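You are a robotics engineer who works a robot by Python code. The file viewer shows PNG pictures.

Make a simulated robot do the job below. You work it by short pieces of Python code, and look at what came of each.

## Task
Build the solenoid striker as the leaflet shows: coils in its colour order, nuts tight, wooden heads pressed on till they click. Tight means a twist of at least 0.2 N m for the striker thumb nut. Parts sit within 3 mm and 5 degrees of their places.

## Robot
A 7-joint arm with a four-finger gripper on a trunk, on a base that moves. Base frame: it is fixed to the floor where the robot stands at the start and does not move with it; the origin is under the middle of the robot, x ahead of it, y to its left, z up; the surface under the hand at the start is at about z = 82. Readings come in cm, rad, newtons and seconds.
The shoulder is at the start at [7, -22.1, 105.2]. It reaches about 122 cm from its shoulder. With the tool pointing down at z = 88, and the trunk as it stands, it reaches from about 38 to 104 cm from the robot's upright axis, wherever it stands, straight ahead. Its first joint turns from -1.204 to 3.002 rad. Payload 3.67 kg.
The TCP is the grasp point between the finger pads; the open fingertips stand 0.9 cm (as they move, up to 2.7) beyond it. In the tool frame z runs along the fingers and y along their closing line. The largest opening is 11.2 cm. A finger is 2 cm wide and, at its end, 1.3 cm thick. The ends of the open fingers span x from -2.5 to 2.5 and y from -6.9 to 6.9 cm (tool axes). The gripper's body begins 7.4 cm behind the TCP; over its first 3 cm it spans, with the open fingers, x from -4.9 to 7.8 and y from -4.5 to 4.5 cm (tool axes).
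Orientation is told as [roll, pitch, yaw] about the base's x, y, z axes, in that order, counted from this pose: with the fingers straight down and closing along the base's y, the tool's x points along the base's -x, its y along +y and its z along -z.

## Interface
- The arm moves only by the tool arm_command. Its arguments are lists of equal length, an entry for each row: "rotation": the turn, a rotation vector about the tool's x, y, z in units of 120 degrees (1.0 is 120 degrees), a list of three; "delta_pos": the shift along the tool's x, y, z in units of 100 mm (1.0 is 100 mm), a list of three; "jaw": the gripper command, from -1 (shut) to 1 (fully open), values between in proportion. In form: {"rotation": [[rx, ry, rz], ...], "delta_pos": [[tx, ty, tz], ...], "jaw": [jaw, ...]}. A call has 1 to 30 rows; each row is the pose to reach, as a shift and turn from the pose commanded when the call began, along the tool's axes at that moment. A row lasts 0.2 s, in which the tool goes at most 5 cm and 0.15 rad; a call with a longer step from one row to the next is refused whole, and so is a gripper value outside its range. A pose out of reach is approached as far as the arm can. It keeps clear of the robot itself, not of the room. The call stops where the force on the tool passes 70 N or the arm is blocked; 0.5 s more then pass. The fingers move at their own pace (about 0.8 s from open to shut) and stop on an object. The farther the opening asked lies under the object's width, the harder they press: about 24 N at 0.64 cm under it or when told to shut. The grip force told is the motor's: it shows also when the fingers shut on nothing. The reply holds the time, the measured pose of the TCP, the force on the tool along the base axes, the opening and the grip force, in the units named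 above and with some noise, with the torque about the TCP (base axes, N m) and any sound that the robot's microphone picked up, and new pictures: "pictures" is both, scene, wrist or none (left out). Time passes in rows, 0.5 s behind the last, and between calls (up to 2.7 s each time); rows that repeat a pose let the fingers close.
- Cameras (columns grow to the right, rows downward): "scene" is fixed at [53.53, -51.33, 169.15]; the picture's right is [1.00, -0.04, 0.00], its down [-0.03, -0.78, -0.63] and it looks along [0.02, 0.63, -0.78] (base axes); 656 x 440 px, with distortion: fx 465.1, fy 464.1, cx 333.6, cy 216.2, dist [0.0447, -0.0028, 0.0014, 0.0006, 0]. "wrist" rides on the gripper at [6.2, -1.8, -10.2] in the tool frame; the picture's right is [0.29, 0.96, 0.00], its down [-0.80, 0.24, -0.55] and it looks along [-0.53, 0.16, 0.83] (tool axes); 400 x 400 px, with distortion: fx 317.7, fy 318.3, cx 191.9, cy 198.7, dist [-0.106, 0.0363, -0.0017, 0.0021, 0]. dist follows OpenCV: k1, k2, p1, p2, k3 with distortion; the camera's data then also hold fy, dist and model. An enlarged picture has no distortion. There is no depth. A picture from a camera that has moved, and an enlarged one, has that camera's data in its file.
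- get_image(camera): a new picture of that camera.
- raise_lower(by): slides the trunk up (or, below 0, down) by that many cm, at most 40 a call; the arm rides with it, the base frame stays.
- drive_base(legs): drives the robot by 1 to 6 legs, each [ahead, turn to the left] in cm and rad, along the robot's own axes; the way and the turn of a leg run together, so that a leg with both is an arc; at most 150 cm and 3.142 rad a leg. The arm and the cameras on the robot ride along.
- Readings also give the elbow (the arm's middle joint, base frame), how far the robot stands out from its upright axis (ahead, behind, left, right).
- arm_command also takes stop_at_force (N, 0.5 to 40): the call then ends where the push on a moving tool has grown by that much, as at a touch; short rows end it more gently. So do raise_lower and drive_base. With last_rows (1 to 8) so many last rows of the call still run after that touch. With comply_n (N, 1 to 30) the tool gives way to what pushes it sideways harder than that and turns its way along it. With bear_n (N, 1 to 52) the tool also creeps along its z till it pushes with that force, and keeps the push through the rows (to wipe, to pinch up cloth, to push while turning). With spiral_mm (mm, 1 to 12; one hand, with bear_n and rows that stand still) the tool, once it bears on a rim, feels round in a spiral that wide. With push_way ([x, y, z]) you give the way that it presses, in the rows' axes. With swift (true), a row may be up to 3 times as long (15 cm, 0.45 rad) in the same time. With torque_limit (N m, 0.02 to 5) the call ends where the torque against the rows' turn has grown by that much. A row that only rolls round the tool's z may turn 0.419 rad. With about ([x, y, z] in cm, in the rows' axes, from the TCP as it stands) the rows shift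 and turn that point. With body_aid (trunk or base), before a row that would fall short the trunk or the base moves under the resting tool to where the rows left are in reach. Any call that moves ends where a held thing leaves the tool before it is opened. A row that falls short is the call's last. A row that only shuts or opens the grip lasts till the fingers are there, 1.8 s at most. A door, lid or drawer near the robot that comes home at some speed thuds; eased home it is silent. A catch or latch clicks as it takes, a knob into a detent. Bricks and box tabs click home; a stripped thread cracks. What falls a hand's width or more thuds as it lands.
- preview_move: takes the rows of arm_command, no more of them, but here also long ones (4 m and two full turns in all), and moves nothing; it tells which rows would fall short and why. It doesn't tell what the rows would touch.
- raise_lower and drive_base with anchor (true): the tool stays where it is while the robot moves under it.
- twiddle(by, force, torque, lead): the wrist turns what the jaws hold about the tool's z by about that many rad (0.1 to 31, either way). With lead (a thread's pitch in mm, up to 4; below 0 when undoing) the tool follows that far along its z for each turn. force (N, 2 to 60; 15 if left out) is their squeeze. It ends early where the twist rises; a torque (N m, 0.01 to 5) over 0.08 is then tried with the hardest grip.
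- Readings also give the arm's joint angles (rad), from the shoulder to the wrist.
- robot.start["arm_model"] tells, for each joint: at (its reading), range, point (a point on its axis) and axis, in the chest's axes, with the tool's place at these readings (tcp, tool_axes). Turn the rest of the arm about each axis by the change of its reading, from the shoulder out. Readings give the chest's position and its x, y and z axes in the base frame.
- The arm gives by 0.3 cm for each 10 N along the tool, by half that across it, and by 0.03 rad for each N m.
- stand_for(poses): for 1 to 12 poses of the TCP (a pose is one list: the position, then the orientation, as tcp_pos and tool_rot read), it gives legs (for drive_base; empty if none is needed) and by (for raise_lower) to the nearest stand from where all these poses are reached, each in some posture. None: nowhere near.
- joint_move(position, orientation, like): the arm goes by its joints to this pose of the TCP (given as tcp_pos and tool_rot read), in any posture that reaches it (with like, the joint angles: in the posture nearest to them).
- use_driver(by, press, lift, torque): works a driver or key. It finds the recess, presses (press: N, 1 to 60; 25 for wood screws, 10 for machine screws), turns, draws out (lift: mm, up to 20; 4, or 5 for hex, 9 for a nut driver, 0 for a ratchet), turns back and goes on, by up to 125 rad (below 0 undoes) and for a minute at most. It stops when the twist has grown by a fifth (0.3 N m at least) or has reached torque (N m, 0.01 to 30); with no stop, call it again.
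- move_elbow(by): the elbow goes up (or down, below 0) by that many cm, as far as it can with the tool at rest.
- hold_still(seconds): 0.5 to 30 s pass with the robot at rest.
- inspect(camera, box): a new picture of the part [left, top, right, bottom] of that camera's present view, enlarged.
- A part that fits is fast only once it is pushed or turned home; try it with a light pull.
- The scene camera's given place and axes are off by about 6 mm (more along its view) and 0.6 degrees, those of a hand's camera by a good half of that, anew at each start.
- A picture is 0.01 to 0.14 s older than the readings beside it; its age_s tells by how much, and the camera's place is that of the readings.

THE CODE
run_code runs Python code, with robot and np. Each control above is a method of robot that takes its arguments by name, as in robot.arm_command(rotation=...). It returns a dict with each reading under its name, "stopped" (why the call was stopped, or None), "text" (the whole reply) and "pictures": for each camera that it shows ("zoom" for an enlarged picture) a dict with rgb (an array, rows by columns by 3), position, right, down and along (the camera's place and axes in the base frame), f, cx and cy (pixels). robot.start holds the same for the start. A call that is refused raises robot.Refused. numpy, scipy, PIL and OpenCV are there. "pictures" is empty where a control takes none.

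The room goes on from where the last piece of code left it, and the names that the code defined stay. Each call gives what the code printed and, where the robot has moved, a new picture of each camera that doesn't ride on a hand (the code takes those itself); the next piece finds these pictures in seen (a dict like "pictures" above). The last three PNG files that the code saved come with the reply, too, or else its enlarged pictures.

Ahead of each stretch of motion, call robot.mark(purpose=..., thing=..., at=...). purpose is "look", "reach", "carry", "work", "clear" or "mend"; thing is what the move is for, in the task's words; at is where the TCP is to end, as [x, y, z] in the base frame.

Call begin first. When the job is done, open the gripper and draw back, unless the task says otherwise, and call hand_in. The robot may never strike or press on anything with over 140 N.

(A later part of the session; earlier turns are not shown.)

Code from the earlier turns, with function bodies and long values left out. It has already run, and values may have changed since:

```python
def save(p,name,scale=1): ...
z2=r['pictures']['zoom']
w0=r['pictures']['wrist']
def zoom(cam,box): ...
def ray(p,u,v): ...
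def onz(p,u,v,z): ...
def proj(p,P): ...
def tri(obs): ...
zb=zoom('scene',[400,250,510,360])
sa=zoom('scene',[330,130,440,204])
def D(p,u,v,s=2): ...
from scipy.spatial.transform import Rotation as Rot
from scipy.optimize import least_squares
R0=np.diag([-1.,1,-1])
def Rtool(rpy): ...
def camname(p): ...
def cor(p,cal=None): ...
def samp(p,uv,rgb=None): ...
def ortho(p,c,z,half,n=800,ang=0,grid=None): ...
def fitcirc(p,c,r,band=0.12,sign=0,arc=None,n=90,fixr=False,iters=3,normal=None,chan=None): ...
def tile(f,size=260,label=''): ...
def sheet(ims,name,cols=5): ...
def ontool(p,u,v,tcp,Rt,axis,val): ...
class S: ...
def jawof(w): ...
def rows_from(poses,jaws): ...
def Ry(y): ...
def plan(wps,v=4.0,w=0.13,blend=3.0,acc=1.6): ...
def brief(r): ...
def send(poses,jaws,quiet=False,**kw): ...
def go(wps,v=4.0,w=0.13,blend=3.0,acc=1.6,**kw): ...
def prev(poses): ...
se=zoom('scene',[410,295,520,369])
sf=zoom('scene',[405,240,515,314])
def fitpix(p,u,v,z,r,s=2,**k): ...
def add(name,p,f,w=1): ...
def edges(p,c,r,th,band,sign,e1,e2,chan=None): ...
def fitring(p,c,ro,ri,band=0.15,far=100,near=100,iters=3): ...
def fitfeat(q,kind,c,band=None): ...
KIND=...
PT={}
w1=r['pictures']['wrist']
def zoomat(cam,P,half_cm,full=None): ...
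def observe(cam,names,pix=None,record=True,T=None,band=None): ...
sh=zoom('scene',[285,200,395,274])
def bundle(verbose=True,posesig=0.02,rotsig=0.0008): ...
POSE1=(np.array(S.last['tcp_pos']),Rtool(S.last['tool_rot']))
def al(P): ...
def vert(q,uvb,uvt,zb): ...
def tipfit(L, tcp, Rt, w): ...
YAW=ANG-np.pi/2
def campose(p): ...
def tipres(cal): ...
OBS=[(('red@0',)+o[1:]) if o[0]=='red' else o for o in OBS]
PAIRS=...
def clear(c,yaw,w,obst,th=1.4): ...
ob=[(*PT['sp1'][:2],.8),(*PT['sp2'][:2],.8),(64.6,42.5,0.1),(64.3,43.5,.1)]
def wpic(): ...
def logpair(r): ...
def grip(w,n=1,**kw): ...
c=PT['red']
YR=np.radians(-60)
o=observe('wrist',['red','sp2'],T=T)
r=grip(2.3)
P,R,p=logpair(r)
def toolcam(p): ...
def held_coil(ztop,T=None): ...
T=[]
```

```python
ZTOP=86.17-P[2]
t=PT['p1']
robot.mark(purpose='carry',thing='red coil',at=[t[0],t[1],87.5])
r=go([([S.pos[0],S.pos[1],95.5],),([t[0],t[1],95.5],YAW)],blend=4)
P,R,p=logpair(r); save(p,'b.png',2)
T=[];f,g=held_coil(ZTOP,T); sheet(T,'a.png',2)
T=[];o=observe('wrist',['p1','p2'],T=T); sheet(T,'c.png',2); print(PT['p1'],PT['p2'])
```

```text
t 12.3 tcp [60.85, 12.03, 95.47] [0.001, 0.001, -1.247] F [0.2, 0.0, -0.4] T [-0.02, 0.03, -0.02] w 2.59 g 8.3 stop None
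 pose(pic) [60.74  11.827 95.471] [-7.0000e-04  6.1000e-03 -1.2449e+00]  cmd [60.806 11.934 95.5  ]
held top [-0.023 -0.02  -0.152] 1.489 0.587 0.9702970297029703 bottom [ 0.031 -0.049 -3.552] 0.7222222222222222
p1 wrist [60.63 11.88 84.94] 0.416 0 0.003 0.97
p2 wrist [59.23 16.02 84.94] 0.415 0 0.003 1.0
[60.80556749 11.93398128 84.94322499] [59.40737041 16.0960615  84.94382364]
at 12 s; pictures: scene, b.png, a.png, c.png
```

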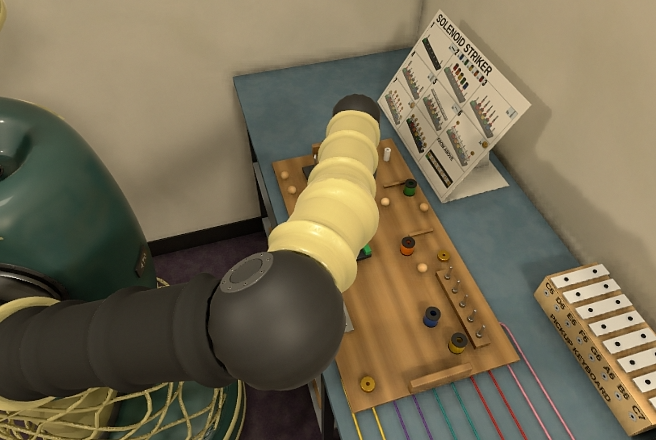

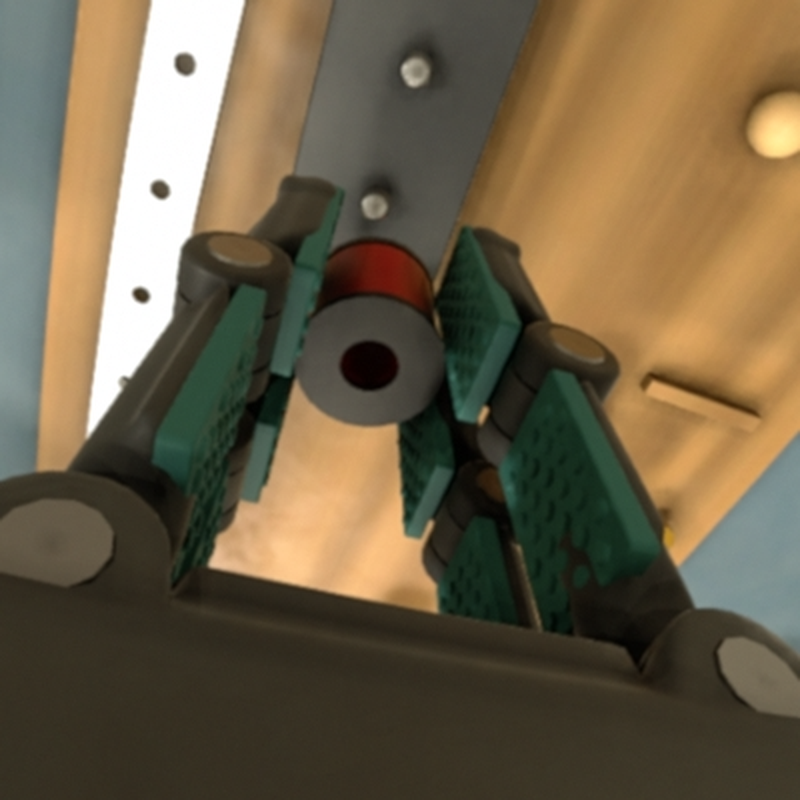

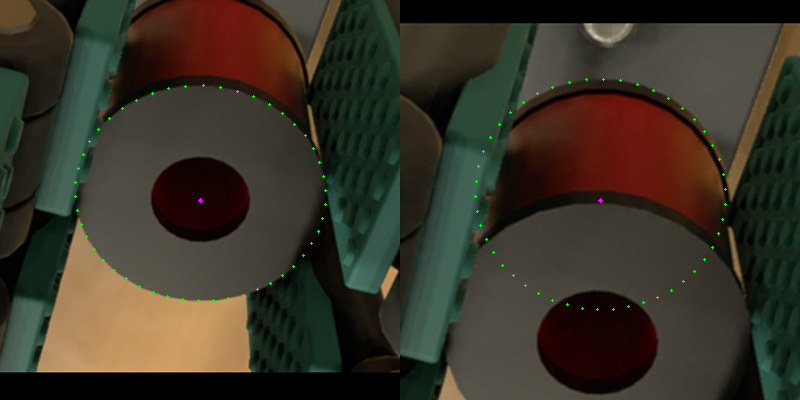

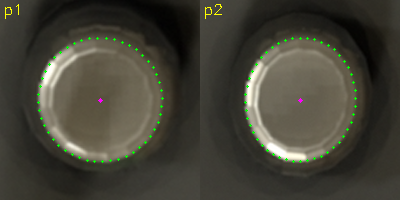

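```python
for i in range(3):
    rr=robot.get_image(camera='wrist'); pp=rr['pictures']['wrist']; print(pp['position'],pp['right'],pp['along'],pp['age_s'],rr.keys())
for t_,ro,p_ in PAIRS:
    P_,R_=campose(p_); print((t_-P_).round(3),Rot.from_matrix(Rtool(ro)@R_.T).as_rotvec().round(4))
T=[];o=observe('wrist',['h5','h4','h3','b3'],pix={'h5':(184,63),'h4':(160,189),'h3':(141,295)},T=T); sheet(T,'c.png',4)
for n in o: print(n,PT[n].round(2))
```

```text
[ 57.08  17.09 105.74] [8.154e-01 5.789e-01 2.000e-04] [ 0.3187 -0.4486 -0.835 ] 0.044 dict_keys(['stopped', 'text', 'taken', 'pictures'])
[ 57.08  17.09 105.74] [8.154e-01 5.789e-01 2.000e-04] [ 0.3187 -0.4486 -0.835 ] 0.044 dict_keys(['stopped', 'text', 'taken', 'pictures'])
[ 57.08  17.09 105.74] [8.154e-01 5.789e-01 2.000e-04] [ 0.3187 -0.4486 -0.835 ] 0.044 dict_keys(['stopped', 'text', 'taken', 'pictures'])
[ 0.    -0.    -0.004] [-0. -0. -0.]
[ 0.04   0.071 -0.103] [-0.0021  0.0015 -0.0015]
[-0.003 -0.024 -0.142] [ 0.0006  0.0011 -0.0008]
[-0.048 -0.003 -0.096] [-0.0033 -0.0015 -0.0018]
[ 0.01   0.077 -0.116] [-0.0023  0.0009  0.0019]
[0.197 0.025 0.058] [ 0.0006 -0.0002  0.0032]
[ 0.11   0.203 -0.001] [-0.0042 -0.0033 -0.0021]
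h5 wrist [53.03 11.78 83.41] 0.371 0 0.002 1.0
h4 wrist [54.19  7.55 83.41] 0.37 0 0.002 1.0
h3 wrist [55.34  3.32 83.41] 0.367 0 0.002 1.0
b3 wrist [70.36 22.12 83.65] 1.072 0 0.004 1.0
h5 [53.22 11.86 83.41]
h4 [54.35  7.61 83.41]
h3 [55.5   3.36 83.41]
b3 [70.53 22.19 83.76]
at 12 s; pictures: c.png
```

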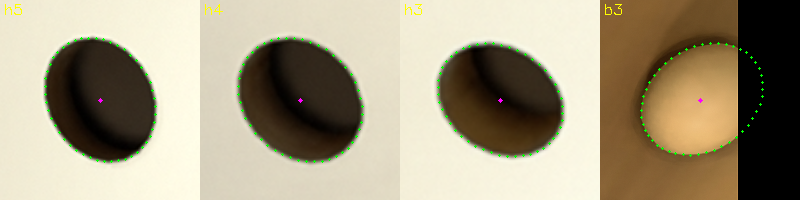

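```python
bundle(True,posesig=0.06,rotsig=0.002)
```

```text
cost 14.9 245
scene [-0.1458 -0.0946 -0.0147 -0.0007  0.0168 -0.0091] [0.2715 0.2433 0.2543 0.0021 0.0023 0.002 ]
wrist [ 0.2414  0.2152 -0.3323  0.0007 -0.0018 -0.0032] [0.0318 0.0422 0.0387 0.0021 0.002  0.0018]
{'ball': np.float64(83.68), 'coil': np.float64(86.09), 'coil@': np.float64(86.1), 'hole': np.float64(83.36), 'peg': np.float64(84.9), 'sp': np.float64(86.2)} {'ball': np.float64(1.066), 'coil': np.float64(1.489), 'hole': np.float64(0.35), 'peg': np.float64(0.4), 'sp': np.float64(0.77)}
b1 [76.42  3.03 83.68] [0.09 0.1  0.09]
b2 [79.61 20.18 83.68] [0.07 0.07 0.09]
b3 [70.48 22.13 83.68] [0.05 0.06 0.08]
b4 [47.68 26.6  83.68] [0.05 0.06 0.09]
b5 [45.85 31.63 83.68] [0.05 0.06 0.09]
blue [76.2  -9.08 86.09] [0.11 0.12 0.08]
green [76.93 25.94 86.09] [0.06 0.06 0.08]
h0 [58.88 -9.72 83.36] [0.1  0.11 0.09]
h1 [57.66 -5.18 83.36] [0.09 0.1  0.09]
h2 [56.52 -0.93 83.36] [0.08 0.1  0.09]
h3 [55.38  3.33 83.36] [0.07 0.09 0.08]
h4 [54.25  7.58 83.36] [0.06 0.08 0.08]
h5 [53.11 11.83 83.37] [0.06 0.07 0.08]
h6 [51.89 16.37 83.36] [0.05 0.06 0.08]
orange [73.83  8.26 86.09] [0.07 0.08 0.08]
p1 [60.72 11.89 84.89] [0.06 0.07 0.08]
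p2 [59.33 16.05 84.9 ] [0.05 0.06 0.08]
p3 [57.93 20.22 84.9 ] [0.05 0.05 0.08]
p4 [56.53 24.39 84.9 ] [0.04 0.05 0.08]
p5 [55.14 28.56 84.9 ] [0.04 0.05 0.08]
red [70.88 40.75 86.1 ] [0.05 0.04 0.08]
red@0 [68.13 42.04 86.1 ] [0.05 0.05 0.09]
sp1 [67.24 36.45 86.2 ] [0.05 0.04 0.08]
sp2 [72.56 37.89 86.2 ] [0.05 0.05 0.08]
yellow [ 80.19 -14.71  86.09] [0.12 0.13 0.08]
[[ 0.0406  0.0034 -0.0388  0.0001  0.0002  0.    ]
 [ 0.0535  0.0273  0.0003 -0.0009  0.0011  0.0008]
 [-0.0076 -0.0426  0.0125  0.0009 -0.0001  0.    ]
 [ 0.0045  0.0579  0.0267 -0.0008 -0.0002 -0.0007]
 [-0.0213 -0.0346  0.0042  0.0004 -0.0004  0.0001]]
at 12 s; pictures: none, as the robot has not moved
```

```python
PEG=lambda i:PT['p%d'%i]
def aim(target_meas,off_tool,P,R):
    """commanded xy that puts the held point (upright tool frame offset) over the measured target"""
    held=P+R@R0@np.array(off_tool); 
    return S.pos[:2]+(np.array(target_meas)[:2]-held[:2])
o=observe('wrist',['p1'],record=False); f,g=held_coil(ZTOP)
xy=aim(o['p1']['c'],[f['c'][0],f['c'][1],-10.5],P,R); print(xy, S.pos)
r=go([([xy[0],xy[1],89.3],)],v=3)
P,R,p=logpair(r); o=observe('wrist',['p2'],record=False)
d=(o['p2']['c']-PEG(2)+PEG(1))-(P+R@R0@np.array([f['c'][0],f['c'][1],-4])); print('left to go',d.round(3)); save(p,'a.png',2)
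```

```text
p1 wrist [60.63 11.88 84.89] 0.416 0 0.003 0.96
held top [-0.026 -0.018 -0.152] 1.487 0.587 0.9702970297029703 bottom [ 0.022 -0.048 -3.552] 0.7333333333333333
[60.74374891 11.91329246] [60.80556749 11.93398128 95.5       ]
t 13.5 tcp [60.85, 11.98, 89.4] [0.001, 0.001, -1.247] F [0.5, -0.1, -1.2] T [-0.01, 0.01, -0.02] w 2.59 g 9.5 stop None
 pose(pic) [60.775 11.964 89.408] [-5.0000e-04  5.0000e-03 -1.2431e+00]  cmd [60.744 11.913 89.3  ]
p2 wrist [59.36 16.04 84.9 ] 0.417 0 0.003 1.0
left to go [ 0.003 -0.123 -0.514]
at 13 s; pictures: scene, a.png
```

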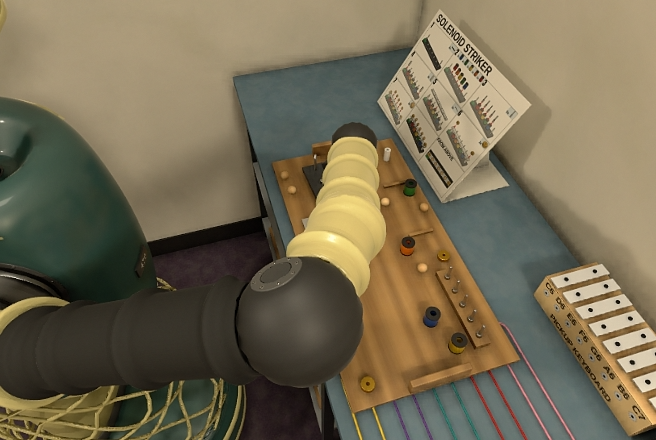

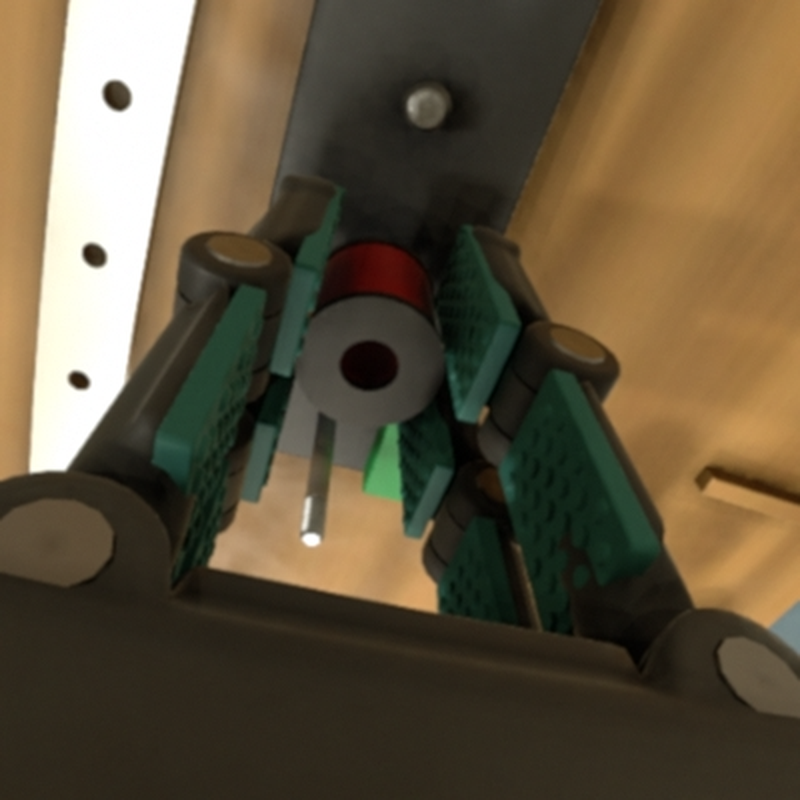

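```python
xy=S.pos[:2]+d[:2]*0.85
r=go([([xy[0],xy[1],88.7],),([xy[0],xy[1],87.0],)],v=0.35,blend=0.2,stop_at_force=5)
P,R,p=logpair(r); o=observe('wrist',['p2'],record=False); f,g=held_coil(ZTOP)
d=(o['p2']['c']-PEG(2)+PEG(1))-(P+R@R0@np.array([f['c'][0],f['c'][1],-3])); print('left to go',d.round(3)); save(p,'a.png',2)
```

```text
clock: 15.3
tcp_pos: [60.8, 11.79, 87.72]
tool_rot: [0.001, 0.001, -1.247]
ft_force: [0.3, -1.4, 1.0]
torque: [-0.01, -0.02, 0.01]
width: 2.59
gripper_force: 9.3
joint angles: [2.093, 0.239, 1.1, 1.911, 1.983, 1.121, -0.442]
elbow: [51.99, -31.19, 129.49]
joints allow a turn about the tool's z of: [4.014, -2.618]
trunk travel left (down, up): [-50.0, 34.0]
robot x, y, heading: [0.03, 0.23, 0.002]
stands out: [65.7, 28.0, 30.0, 39.4]
chest position: [-0.08, 0.02, 105.1]
chest axes: [[1.0, 0.0, -0.0001], [0.0, 1.0, 0.0002], [0.0001, -0.0002, 1.0]]
stopped in row 7: the force on the tool changed by as much as was asked; the commanded pose now lies on the row's line, as far along as the tool got
 pose(pic) [60.663 11.876 87.748] [-4.0000e-04  5.1000e-03 -1.2456e+00]  cmd [60.8  11.79 87.72]
p2 wrist [59.25 16.09 84.9 ] 0.418 0 0.003 1.0
held top [-0.031 -0.023 -0.152] 1.493 0.591 0.9405940594059405 bottom [ 0.116  0.022 -3.552] 0.9666666666666667
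left to go [0.011 0.017 0.146]
at 15 s; pictures: scene, a.png
```

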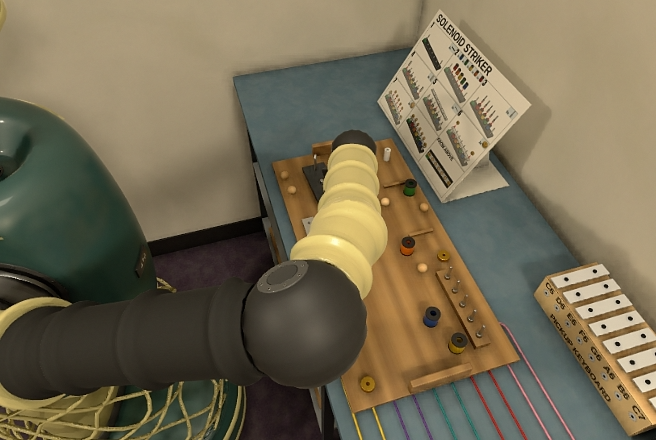

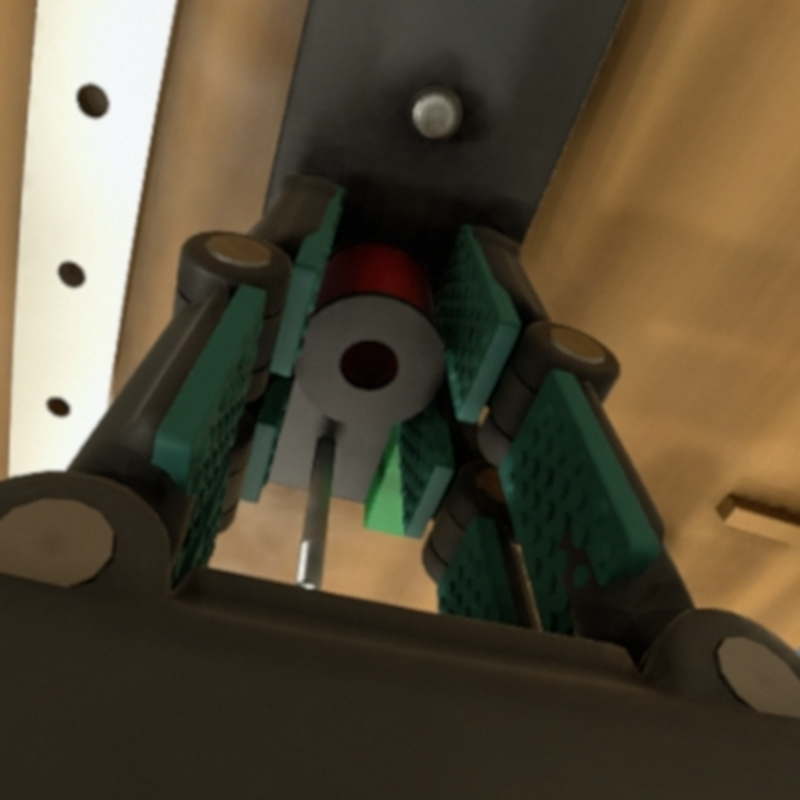

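```python
def send(poses,jaws,quiet=False,**kw):
    r=None
    for i in range(0,len(poses),30):
        ps,js=poses[i:i+30],jaws[i:i+30]
        r=robot.arm_command(**rows_from(ps,js),**kw)
        S.last=r; S.jaw=js[-1]
        special=any(k in kw for k in ('bear_n','comply_n','spiral_mm'))
        if r['stopped'] or special:
            m=(np.array(r['tcp_pos'])+campose(wpic())[0])/2
            if special:
                if 'spiral_mm' in kw or 'comply_n' in kw: S.pos=m
                else: S.pos=np.array([ps[-1][0][0],ps[-1][0][1],m[2]])
                S.R=ps[-1][1] if not r['stopped'] else S.R
            else:
                Ls=[(S.pos,S.R)]+list(ps); best=None; Rm=Rtool(r['tool_rot'])
                for (a,Ra),(b,Rb) in zip(Ls[:-1],Ls[1:]):
                    for t in np.linspace(0,1,21):
                        q=np.array(a)*(1-t)+np.array(b)*t; Rq=Ra@Rot.from_rotvec(t*Rot.from_matrix(Ra.T@Rb).as_rotvec()).as_matrix()
                        e=np.linalg.norm(q-m)+5*Rot.from_matrix(Rq.T@Rm).magnitude()
                        if best is None or e<best[0]: best=(e,q,Rq)
                S.pos,S.R=best[1],best[2]
            brief(r); extra(r); return r
        S.pos=np.array(ps[-1][0]); S.R=ps[-1][1]
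    if not quiet: brief(r)
    extra(r)
    return r
KNOWN=('clock','tcp_pos','tool_rot','ft_force','torque:','width','gripper_force','joint angles','elbow','joints allow','trunk travel','robot x','stands out','chest','stopped in')
def extra(r):
    for l in r['text'].split('\n'):
        if not l.startswith(KNOWN): print('   >>',l)
S.pos=np.array([xy[0],xy[1],87.73]); S.R=Ry(YAW)
robot.mark(purpose='work',thing='red coil',at=[xy[0],xy[1],87.5])
r=send([(S.pos,S.R)]*5,[S.jaw]*5,bear_n=9)
P,R,p=logpair(r); o=observe('wrist',['p2'],record=False); f,g=held_coil(ZTOP)
save(zoom('wrist',[130,200,230,300]),'a.png',2)
```

```text
t 16.6 tcp [60.8, 11.79, 87.71] [0.003, 0.001, -1.247] F [-0.3, -0.5, 7.9] T [-0.02, -0.03, 0.02] w 2.59 g 8.8 stop None
   >> mean force: [-0.14, 0.06, 6.38]
 pose(pic) [60.66  11.87  87.738] [ 3.0000e-04  5.2000e-03 -1.2455e+00]  cmd [60.747 11.809 87.724]
p2 wrist [59.24 16.09 84.9 ] 0.417 0 0.003 1.0
held top [-0.032 -0.022 -0.152] 1.492 0.59 0.9207920792079208 bottom [ 0.117  0.023 -3.552] 0.9666666666666667
at 17 s; pictures: scene, a.png
```

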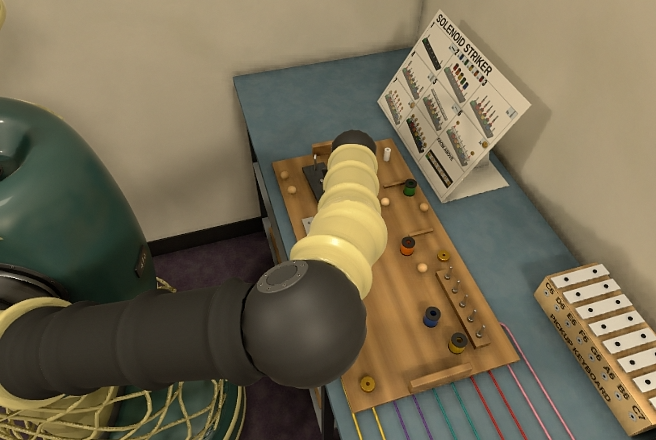

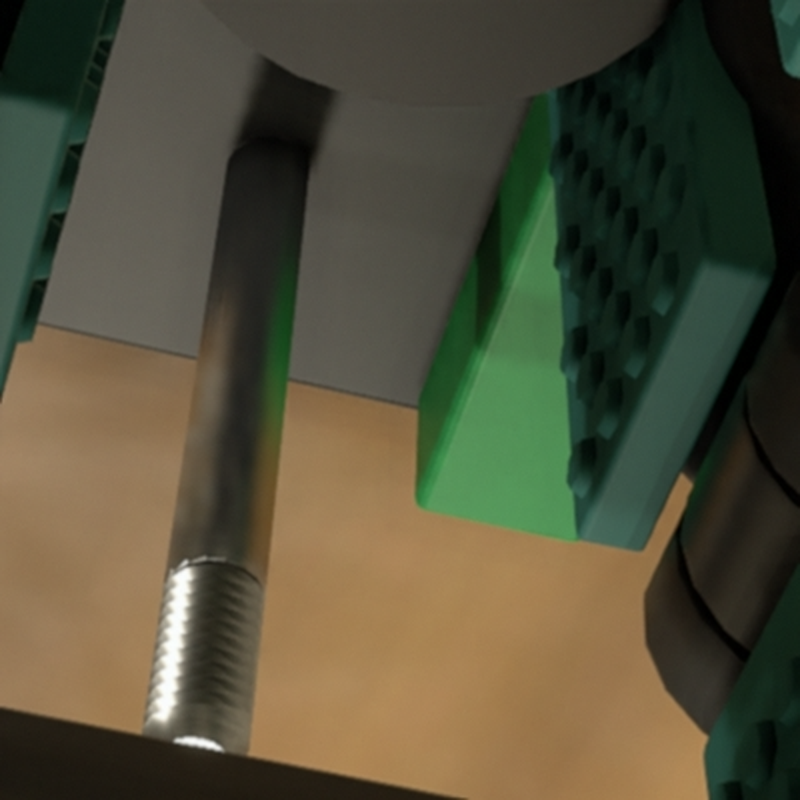

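```python
zs=zoom('wrist',[130,200,230,300]); q=cor(zs); qs=cor(sh)
for z in (83.6,83.8,84.0,84.2,84.4):
    print(z,'wrist edge',al(onz(*D(q,40,325),z))[:2],al(onz(*D(q,415,408),z))[:2],'scene edge',al(onz(*D(qs,760,732),z))[:2],al(onz(*D(qs,1000,655),z))[:2],'stud foot scene',al(onz(*D(qs,844,611),z))[:2])
print('p2 by wrist',al(o['p2']['c']))
print(vert(cor(sa),(459.5,217),(469.5,114.5),82.7),PT['red@0'])
for z in (82.5,82.6,82.7,82.8): 
    g=fitcirc(cor(sa),[*PT['red@0'][:2],z],1.49,band=0.12,sign=1,arc=(-170,-10),fixr=True); print(z,g['c'].round(2),g['inl'])
```

```text
83.6 wrist edge [-1.33 -7.13] [ 1.7  -7.12] scene edge [-2.29 -6.3 ] [ 2.56 -6.25] stud foot scene [ 0.21 -4.33]
83.8 wrist edge [-1.33 -6.95] [ 1.66 -6.94] scene edge [-2.34 -6.42] [ 2.49 -6.37] stud foot scene [ 0.14 -4.45]
84.0 wrist edge [-1.33 -6.77] [ 1.61 -6.76] scene edge [-2.4  -6.54] [ 2.42 -6.49] stud foot scene [ 0.08 -4.58]
84.2 wrist edge [-1.34 -6.59] [ 1.57 -6.58] scene edge [-2.46 -6.66] [ 2.35 -6.61] stud foot scene [ 0.02 -4.7 ]
84.4 wrist edge [-1.34 -6.41] [ 1.52 -6.4 ] scene edge [-2.52 -6.78] [ 2.28 -6.73] stud foot scene [-0.05 -4.83]
p2 by wrist [-6.00e-02  4.45e+00  8.49e+01]
(array([68.20930694, 42.35784526, 82.7       ]), np.float64(85.78), np.float64(0.3000865440847933)) [68.13255116 42.03917585 86.10445515]
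82.5 [68.08 42.07 82.5 ] 0.4024390243902439
82.6 [68.17 42.24 82.6 ] 0.9027777777777778
82.7 [68.16 42.13 82.7 ] 0.88
82.8 [68.14 42.03 82.8 ] 0.8918918918918919
at 17 s; pictures: 111_zoom.png
```

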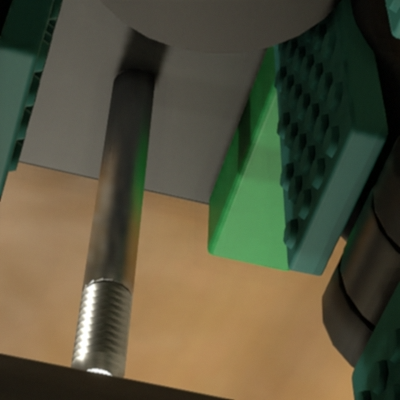

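```python
ZB,ZP=82.78,84.19
def hover_pick(name,thing,yaw,w,zh,via=None,zg=86.3):
    c=PT[name]
    robot.mark(purpose='reach',thing=thing,at=[c[0],c[1],zg])
    return go((via or [])+[([c[0],c[1],zh],yaw,jawof(w))],blend=3)
robot.mark(purpose='clear',thing='red coil',at=[S.pos[0],S.pos[1],93.5])
r=grip(4.3)
c=PT['orange']
r=hover_pick('orange','orange coil',YAW,4.4,90,via=[([S.pos[0],S.pos[1],94.5],),([c[0],c[1],94],)])
P,R,p=logpair(r); save(p,'a.png',2)
T=[];o=observe('wrist',['orange','b1'],T=T); sheet(T,'b.png',2); print(PT['orange'],PT['b1'])
```

```text
t 17.5 tcp [60.83, 11.75, 87.7] [0.001, 0.003, -1.247] F [0.1, -0.5, -0.2] T [0.0, 0.02, 0.0] w 4.3 g 0.0 stop None
   >> mean force: [0.02, -0.31, 0.5]
t 19.8 tcp [73.81, 8.4, 89.45] [0.002, -0.007, -1.247] F [1.4, 0.3, -0.7] T [0.0, 0.01, -0.01] w 4.35 g 0.2 stop None
 pose(pic) [73.904  8.436 89.614] [ 0.0013 -0.0035 -1.2463]  cmd [73.827  8.261 90.   ]
orange wrist [73.97  8.29 86.09] 1.5 0.593 0.002 0.99
b1 wrist [76.56  3.06 83.71] 1.066 0 0.009 1.0
[73.82666338  8.2609297  86.08568451] [76.42475228  3.02979449 83.67787799]
at 20 s; pictures: scene, a.png, b.png
```

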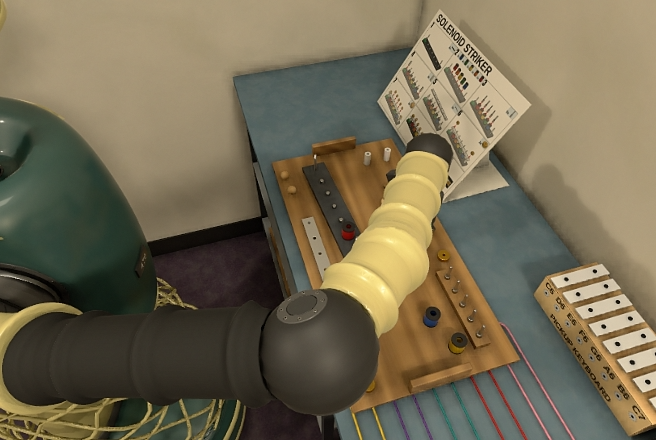

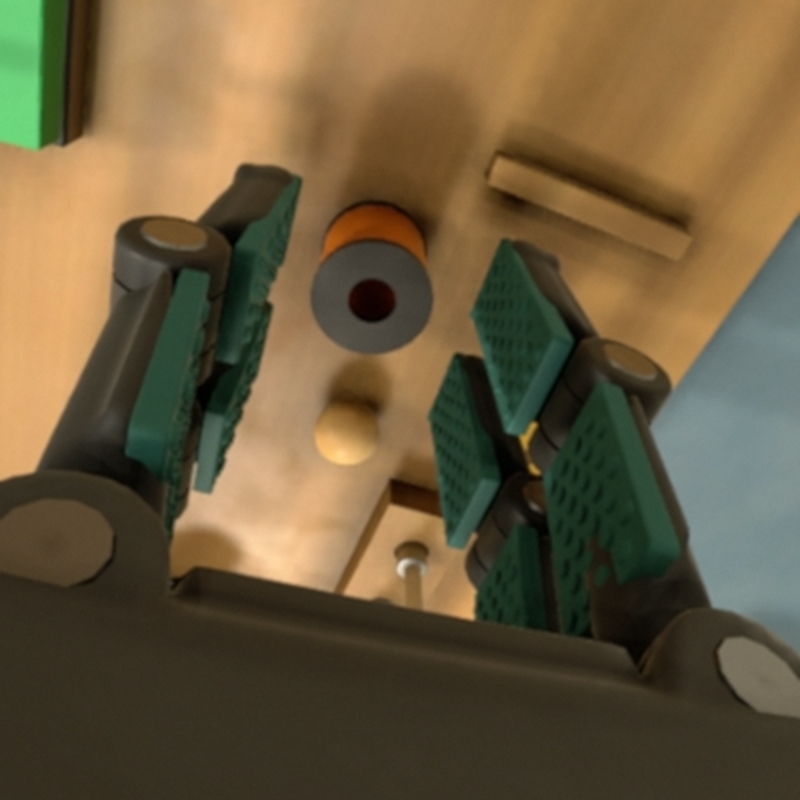

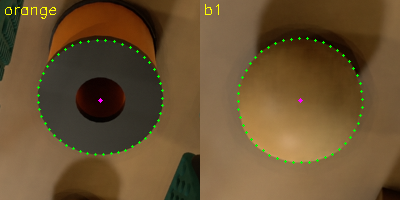

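```python
def sync(r=None):
    P,R,p=logpair(r or S.last); S.pos=P.copy(); return P,R,p
def take_coil(name,c,zg=86.3):
    r=go([([c[0],c[1],88.6],),([c[0],c[1],zg],)],v=1.2,blend=0.4,stop_at_force=6)
    assert not r['stopped']
    r=grip(2.2); P,R,p=sync(); ztop=PT[name][2]-P[2]; f,g=held_coil(ztop)
    assert 2.45<r['width']<2.8 and f['inl']>0.6
    return ztop,f
def carry(thing,t,zh,zs=94.5,yaw=None,zend=87.7):
    robot.mark(purpose='carry',thing=thing,at=[t[0],t[1],zend])
    return go([([S.pos[0],S.pos[1],zs],),([t[0],t[1],zs],YAW if yaw is None else yaw),([t[0],t[1],zh],)],blend=3)
P,R,p=sync()
ZTOP,f=take_coil('orange',o['orange']['c'])
r=carry('orange coil',PEG(2),92.3,zs=95)
P,R,p=sync(); save(p,'a.png',2)
f,g=held_coil(ZTOP)
PT['c1']=PEG(1)+[0,0,87.5-PEG(1)[2]]
for i in range(1,6): KIND['c%d'%i]='coil'; PT['c%d'%i]=np.array([*PEG(i)[:2],87.5])
T=[];o=observe('wrist',['p3','h6','h5'],T=T); sheet(T,'b.png',3)
for n in o: print(n,(o[n]['c']-PT[n]).round(3))
```

```text
pose(pic) [73.904  8.436 89.614] [ 0.0013 -0.0035 -1.2463]  cmd [73.827  8.261 90.   ]
t 21.6 tcp [73.93, 8.17, 86.3] [0.002, -0.007, -1.247] F [-0.4, 0.7, -0.3] T [-0.01, -0.02, 0.0] w 4.35 g 0.0 stop None
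t 22.7 tcp [73.78, 8.15, 86.25] [0.002, -0.005, -1.247] F [-0.3, 0.7, -0.4] T [-0.02, 0.01, 0.01] w 2.75 g 18.6 stop None
   >> mean force: [-0.04, 0.25, -0.01]
 pose(pic) [73.74   8.213 86.374] [ 0.0018 -0.0017 -1.2467]  cmd [73.971  8.292 86.3  ]
held top [ 0.012 -0.008 -0.288] 1.514 0.598 1.0 bottom [ 0.102  0.041 -3.688] 0.9555555555555556
t 25.0 tcp [59.37, 16.03, 92.18] [0.001, -0.005, -1.247] F [0.3, -0.4, -1.1] T [-0.02, -0.02, -0.02] w 2.75 g 18.9 stop None
 pose(pic) [59.31  15.934 92.125] [ 2.0000e-04 -2.3000e-03 -1.2461e+00]  cmd [59.33  16.052 92.3  ]
held top [ 0.012 -0.012 -0.288] 1.517 0.599 0.9900990099009901 bottom [ 0.016 -0.063 -3.688] 0.5333333333333333
p3 wrist [57.8  20.19 84.9 ] 0.413 0 0.003 1.0
h6 wrist [51.75 16.33 83.36] 0.373 0 0.001 1.0
h5 wrist [52.97 11.8  83.37] 0.37 0 0.002 1.0
p3 [-0.132 -0.028  0.   ]
h6 [-0.14  -0.032  0.   ]
h5 [-0.136 -0.026  0.   ]
at 25 s; pictures: scene, a.png, b.png
```

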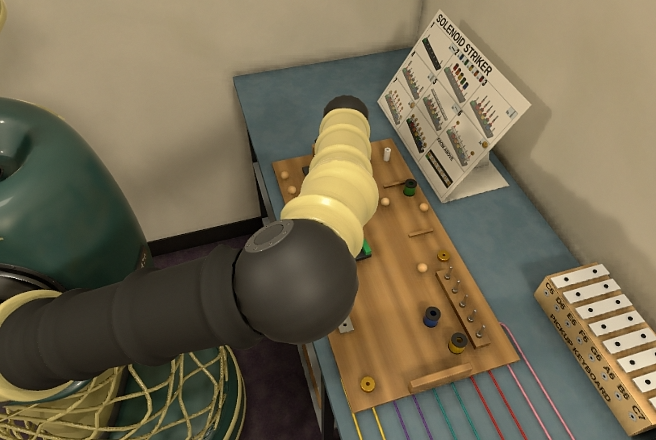

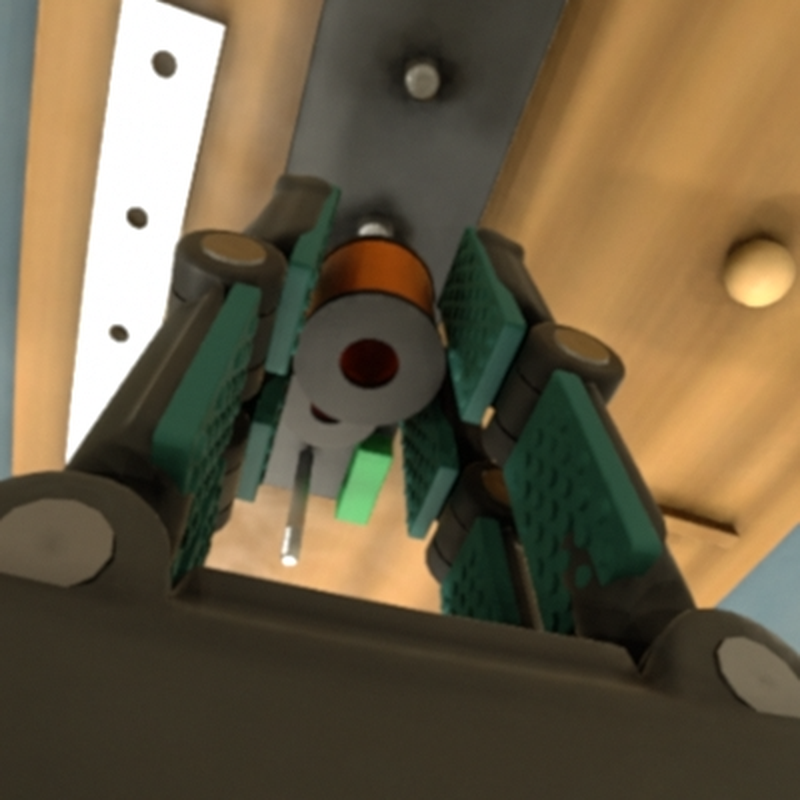

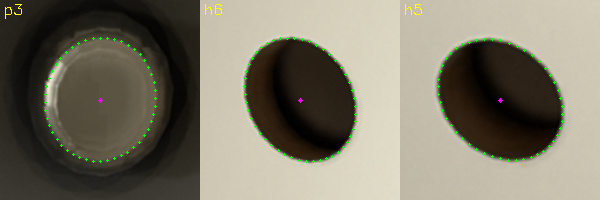

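```python
RAD={'coil':1.490,'ball':1.066,'sp':0.797,'hole':0.371}
def fixview(o,verbose=True):
    """true tool pose from wrist fits of features whose places are known"""
    q0=next(iter(o.values()))['p']; M0=np.stack([q0['right'],q0['down'],q0['along']],1); C0=q0['position']
    P,R=campose(wpic())
    def f(x):
        dR=Rot.from_rotvec(x[3:]).as_matrix(); C=P+x[:3]+dR@(C0-P); M=dR@M0; res=[]
        for n,ft in o.items():
            d=M.T@(PT[n]-C); m=M0.T@(ft['c']-C0); dist=np.linalg.norm(d)
            res+=list((d[:2]/d[2]-m[:2]/m[2])*d[2]/0.015)
            if KIND[n] in('coil','ball','sp'): res.append((ft['r']/np.linalg.norm(m)*dist/RAD[KIND[n]]-1)/0.004)
        return np.concatenate([res,x[:3]/0.08,x[3:]/0.002])
    s=least_squares(f,np.zeros(6),loss='soft_l1',f_scale=2,x_scale=[1,1,1,.03,.03,.03]); x=s.x
    if verbose: print(' view fix',x[:3].round(3),x[3:].round(4),'res',(s.fun[:-6]).round(1))
    S.pos=P+x[:3]
    return P+x[:3],Rot.from_rotvec(x[3:]).as_matrix()@R
def rescale(f,r):
    C=f['p']['position']; return C+(f['c']-C)*r/f['r']
P,R=fixview(o); h=rescale(f,1.49); print(P,h)
def place_xy(t,h,R,dz):
    return np.array(t[:2])-(R@R0@np.array([h[0],h[1],dz]))[:2]
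xy=place_xy(PEG(2),h,R,-3.5); print(xy, xy-S.pos[:2])
def set_coil(xy,h):
    zt=87.5-h[2]
    r=go([([xy[0],xy[1],zt+2.2],),([xy[0],xy[1],zt+0.9],)],v=1.2,blend=0.3,stop_at_force=5) if False else None
    ps=[(np.array([xy[0],xy[1],z]),S.R) for z in list(np.linspace(S.pos[2],zt+1.0,5)[1:])+[zt+0.6,zt+0.25,zt,zt-0.25,zt-0.5]]
    r=send(ps,[S.jaw]*len(ps),stop_at_force=6)
    P,R,p=sync(); print('expected z',zt); return r,P,R,p
r,P,R,p=set_coil(xy,h); save(p,'a.png',2)
o=observe('wrist',['p3','c1','h5'],record=False); P,R=fixview({k:o[k] for k in('p3','h5')}); f,g=held_coil(ZTOP); h=rescale(f,1.49); print('coil top',P+R@R0@h,PEG(2))
```

```text
view fix [ 0.129  0.027 -0.005] [-0.     -0.0006  0.    ] res [ 0.  -0.1  0.3 -0.1 -0.1  0.2]
[59.43903201 15.96071217 92.12029112] [-0.09965117 -0.03904632 -0.09580721]
[59.39340747 15.97819303] [-0.04562454  0.01748086]
t 28.0 tcp [59.37, 15.99, 87.55] [0.001, -0.005, -1.247] F [-0.2, -0.6, 0.7] T [-0.02, -0.01, -0.02] w 2.75 g 19.0 stop stopped in row 9: the force on the tool changed by as much as was asked; the commanded pose now lies on the row's line, as far along as the tool got
 pose(pic) [59.375 16.033 87.712] [ 6.0000e-04 -1.7000e-03 -1.2456e+00]  cmd [59.393 15.978 87.633]
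expected z 87.59580721234165
p3 wrist [57.89 20.27 84.9 ] 0.416 0 0.003 1.0
c1 wrist [60.73 11.81 87.5 ] 1.506 0.591 0.004 0.91
h5 wrist [53.03 11.8  83.37] 0.374 0 0.002 1.0
 view fix [ 0.051 -0.055 -0.106] [ 0.0003 -0.0005 -0.0001] res [-0.3  0.3  0.3 -0.3]
held top [ 0.011 -0.011 -0.288] 1.521 0.602 0.9702970297029703 bottom [ 0.105  0.043 -3.688] 0.9666666666666667
coil top [59.34644046 16.07693595 87.54153537] [59.32989154 16.05249318 84.8952112 ]
at 28 s; pictures: scene, a.png
```

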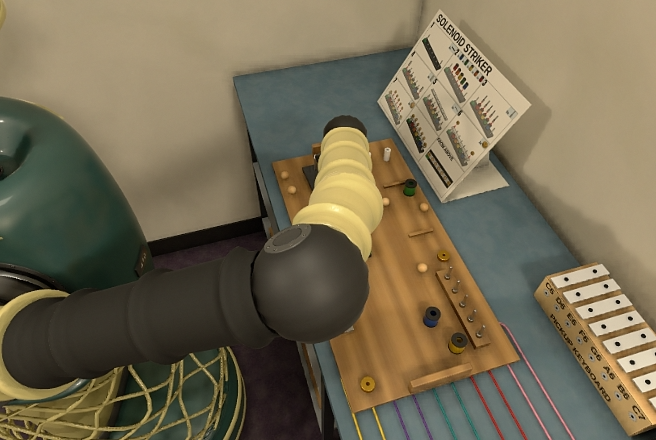

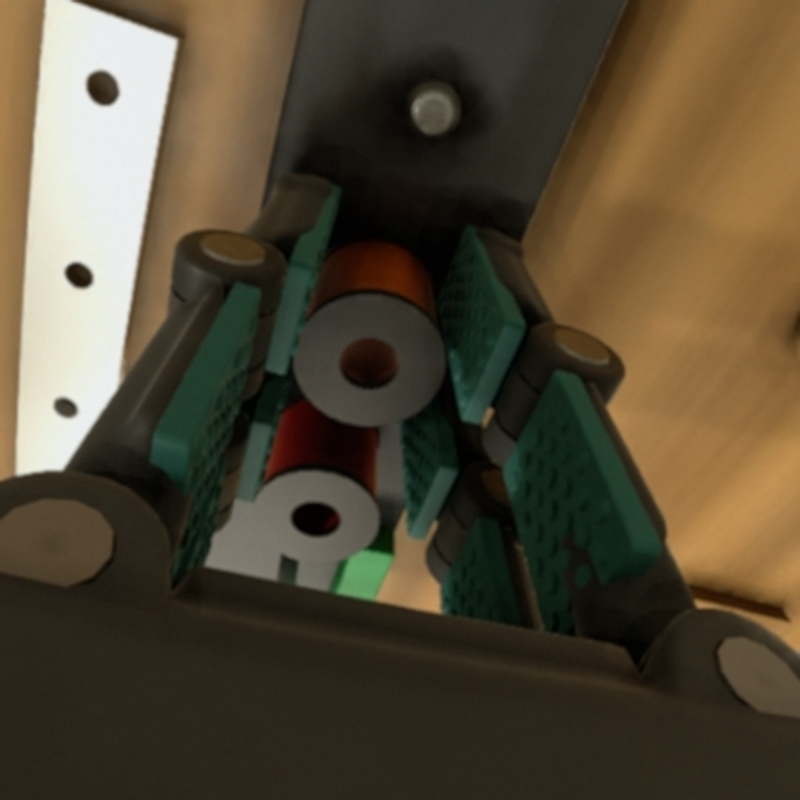

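```python
PT['c2']=np.array([*PEG(2)[:2],87.5])
q=cor(zb)
print('rack corner',vert(q,(812,800),(821,778),ZB)); print('rack corner',vert(q,(500,205),(508,178),ZB))
zr=83.9
for uv in [(821,778),(941,743),(508,178),(622,147)]: print(al(onz(*D(q,*uv),zr)))
for b,t,s in [((596,222),(628,140),(601,208)),((654,330),(690,250),(660,316)),((715,443),(753,365),(721,430)),((778,561),(821,485),(786,548)),((845,685),(890,609),(853,672))]:
    B,z,e=vert(q,b,t,zr); print(al(B),B.round(2),z,round(e,1),vert(q,b,s,zr)[1:])
q=cor(z2)
print('handle',al(onz(q,404,363,86.0)),al(onz(q,313,388,86.0)))
print('yellow',al(PT['yellow']),'blue',al(PT['blue']))
save(se,'a.png',2); save(sf,'b.png',2)
q=toolcam(w1)
save(zoom('wrist',[70,70,190,190]),'c.png',2)
```

```text
rack corner (array([ 83.79538464, -15.30896034,  82.78      ]), np.float64(83.95), np.float64(1.9553724678037716))
rack corner (array([79.1955393 ,  1.60913624, 82.78      ]), np.float64(84.11), np.float64(0.7316922826993797))
[ 13.2  -33.04  83.9 ]
[ 16.4  -33.28  83.9 ]
[ 14.32 -15.49  83.9 ]
[ 17.69 -15.69  83.9 ]
[ 15.86 -17.51  83.9 ] [81.33  0.33 83.9 ] 87.89 0.1 (np.float64(84.59), np.float64(0.23855770575348167))
[ 15.65 -20.92  83.9 ] [82.21 -2.96 83.9 ] 87.91000000000001 0.6 (np.float64(84.61), np.float64(0.06042514700690599))
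[ 15.45 -24.33  83.9 ] [83.1  -6.26 83.9 ] 87.89 0.2 (np.float64(84.58000000000001), np.float64(0.1236615917949239))
[ 15.23 -27.74  83.9 ] [83.98 -9.57 83.9 ] 87.95 1.0 (np.float64(84.63000000000001), np.float64(0.4560487567276409))
[ 15.03 -31.18  83.9 ] [ 84.88 -12.89  83.9 ] 88.02000000000001 0.3 (np.float64(84.63000000000001), np.float64(0.09337443602987305))
handle [  9.56 -36.43  86.  ] [ -2.43 -35.26  86.  ]
yellow [ 10.   -31.41  86.09] blue [  8.01 -24.81  86.09]
at 28 s; pictures: a.png, b.png, c.png
```

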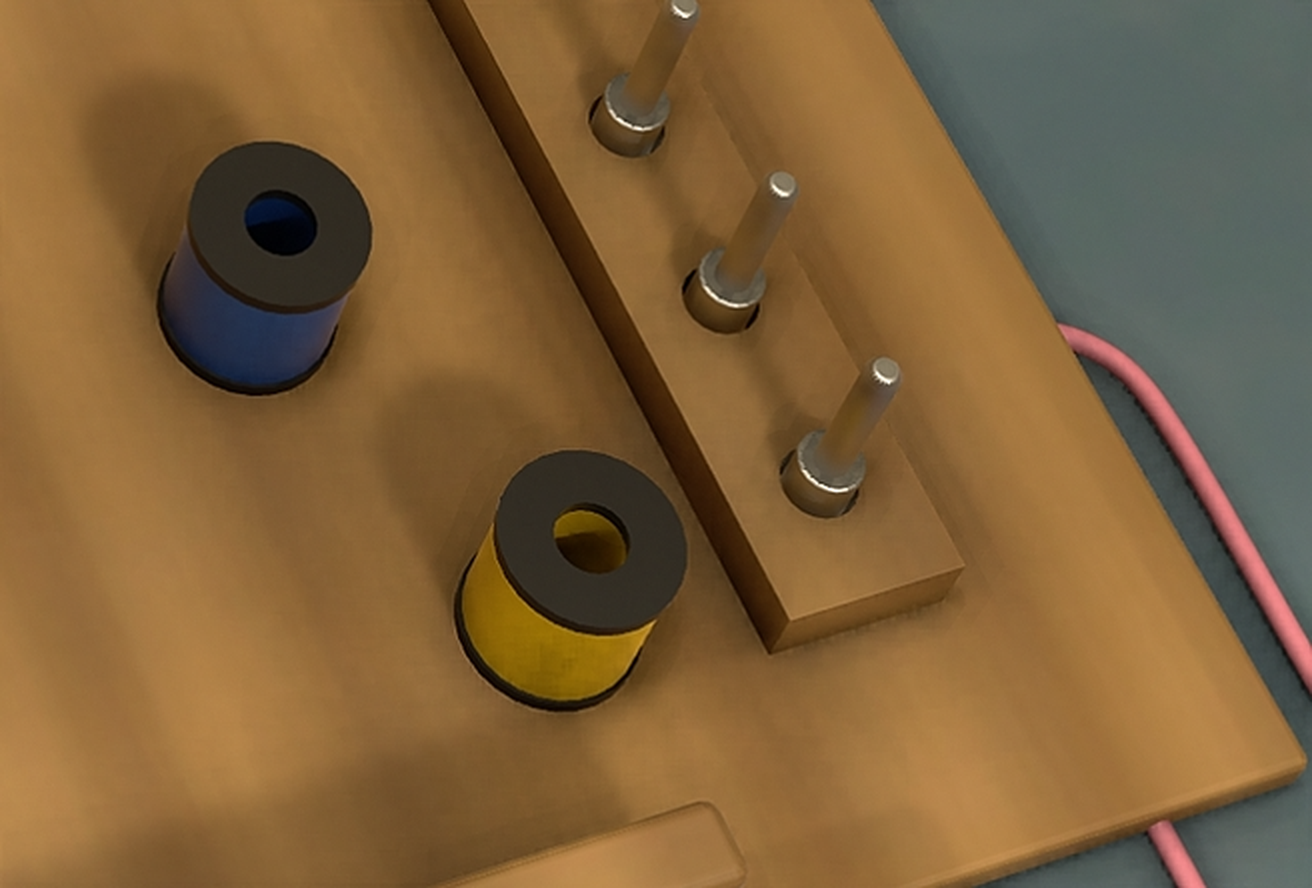

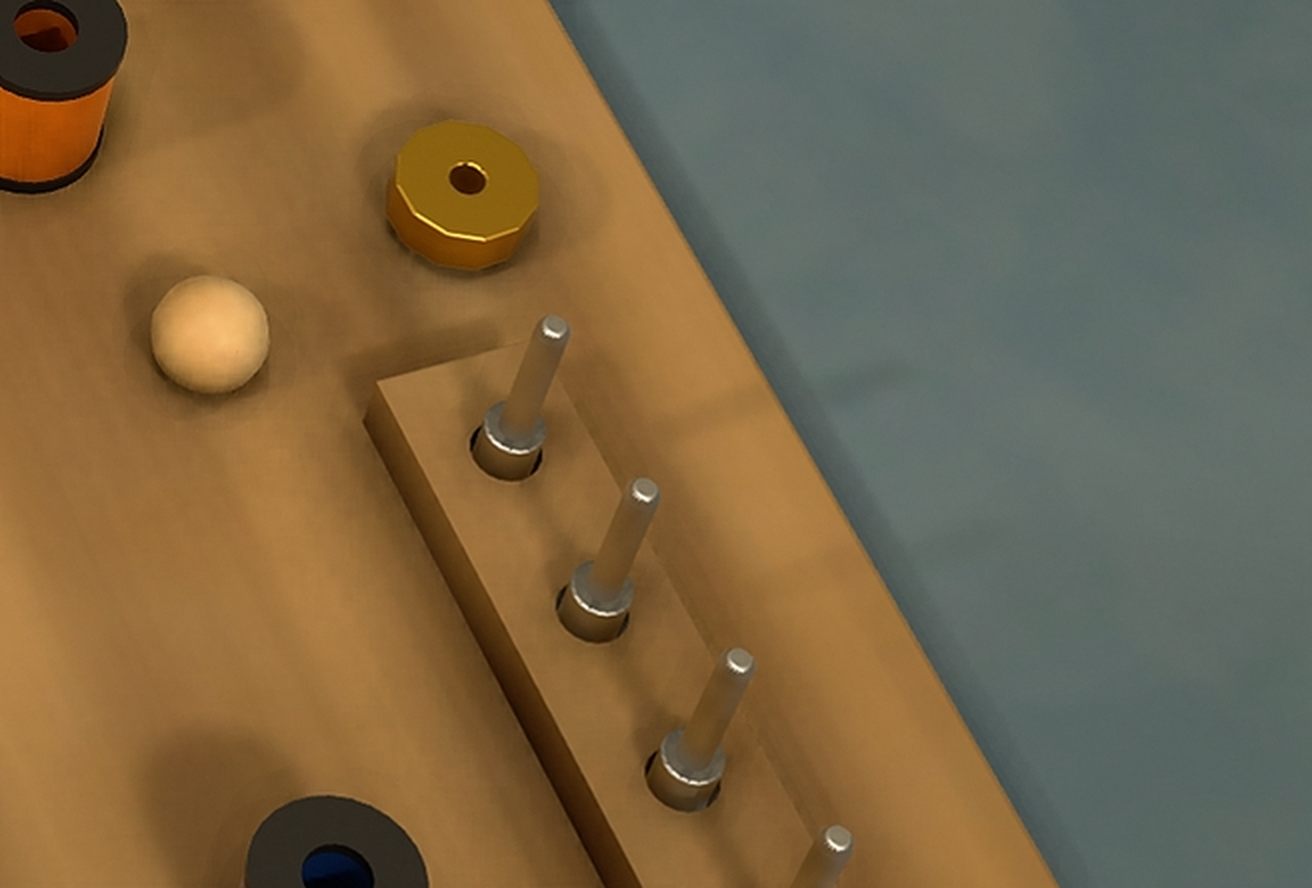

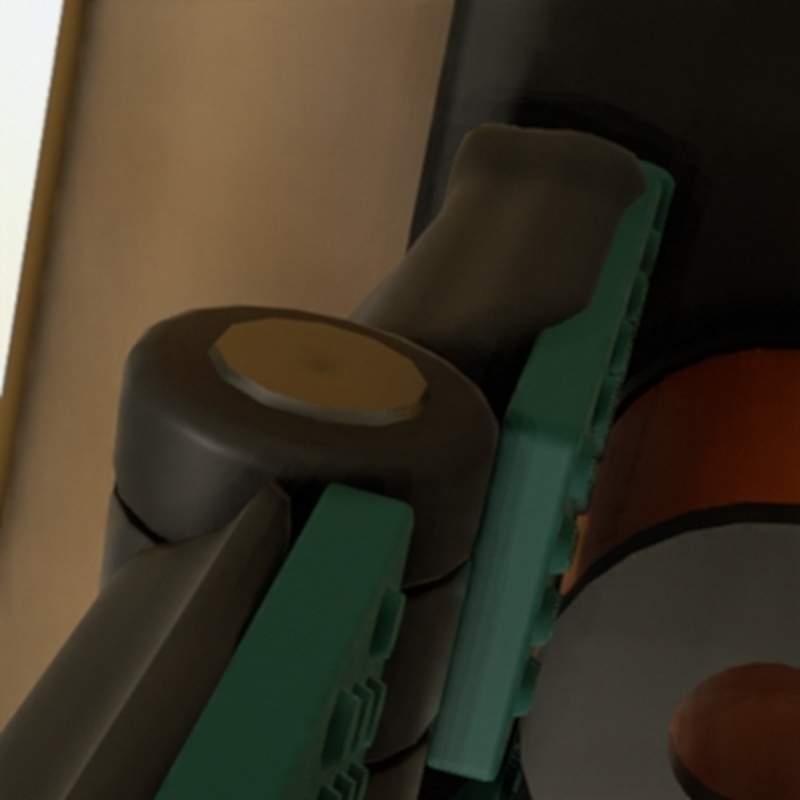

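```python
zf=zoom('wrist',[70,70,190,190]); Pp,Rp=campose(zf)
for nm,uv,x in [('disc',(320,368),2.6),('knuckle outer',(125,365),2.4),('knuckle low',(240,307),2.4),('tip outer',(470,130),2.2),('tip inner',(673,180),2.45),('pad top',(575,445),2.45),('waist',(440,220),2.2)]:
    print(nm,ontool(*D(cor(zf),*uv),Pp,Rp,0,x).round(2))
```

```text
disc [ 2.6  -2.73 -1.99]
knuckle outer [ 2.4  -3.54 -2.07]
knuckle low [ 2.4  -3.27 -1.09]
tip outer [ 2.2  -2.78  3.47]
tip inner [ 2.45 -1.4   2.86]
pad top [ 2.45 -1.58 -1.7 ]
waist [ 2.2  -2.68  1.54]
at 28 s; pictures: 144_zoom.png
```

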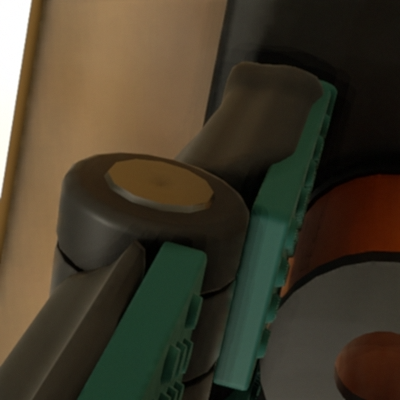

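```python
robot.mark(purpose='clear',thing='orange coil',at=[S.pos[0],S.pos[1],94])
r=grip(4.1)
c=PT['yellow']
r=hover_pick('yellow','yellow coil',YAW,4.1,91.2,via=[([S.pos[0],S.pos[1],95],),([c[0],c[1],95],)],zg=87)
P,R,p=sync(); save(p,'a.png',2)
T=[];o=observe('wrist',['yellow'],T=T); sheet(T,'b.png',1); print(PT['yellow'],rescale(o['yellow'],1.49))
print(r['joint angles'],r['elbow'])
```

```text
t 28.5 tcp [59.39, 15.97, 87.52] [0.001, -0.005, -1.247] F [0.0, 0.2, 0.6] T [-0.02, 0.02, 0.0] w 4.13 g 0.1 stop None
   >> mean force: [0.48, 0.38, 0.32]
t 31.8 tcp [80.12, -14.63, 91.09] [0.001, 0.001, -1.246] F [-0.5, -1.2, 0.1] T [0.01, 0.0, 0.01] w 4.13 g 0.1 stop None
 pose(pic) [ 79.941 -14.63   91.256] [ 0.0016  0.0027 -1.2454]  cmd [ 80.188 -14.712  91.2  ]
yellow wrist [ 80.   -14.6   86.09] 1.498 0.587 0.003 0.99
[ 80.18843667 -14.71232199  86.09093507] [ 79.97916982 -14.56877402  86.17080788]
[2.047, 0.593, 1.037, 1.632, 1.958, 1.314, -1.014] [47.8, -48.43, 124.12]
at 32 s; pictures: scene, a.png, b.png
```

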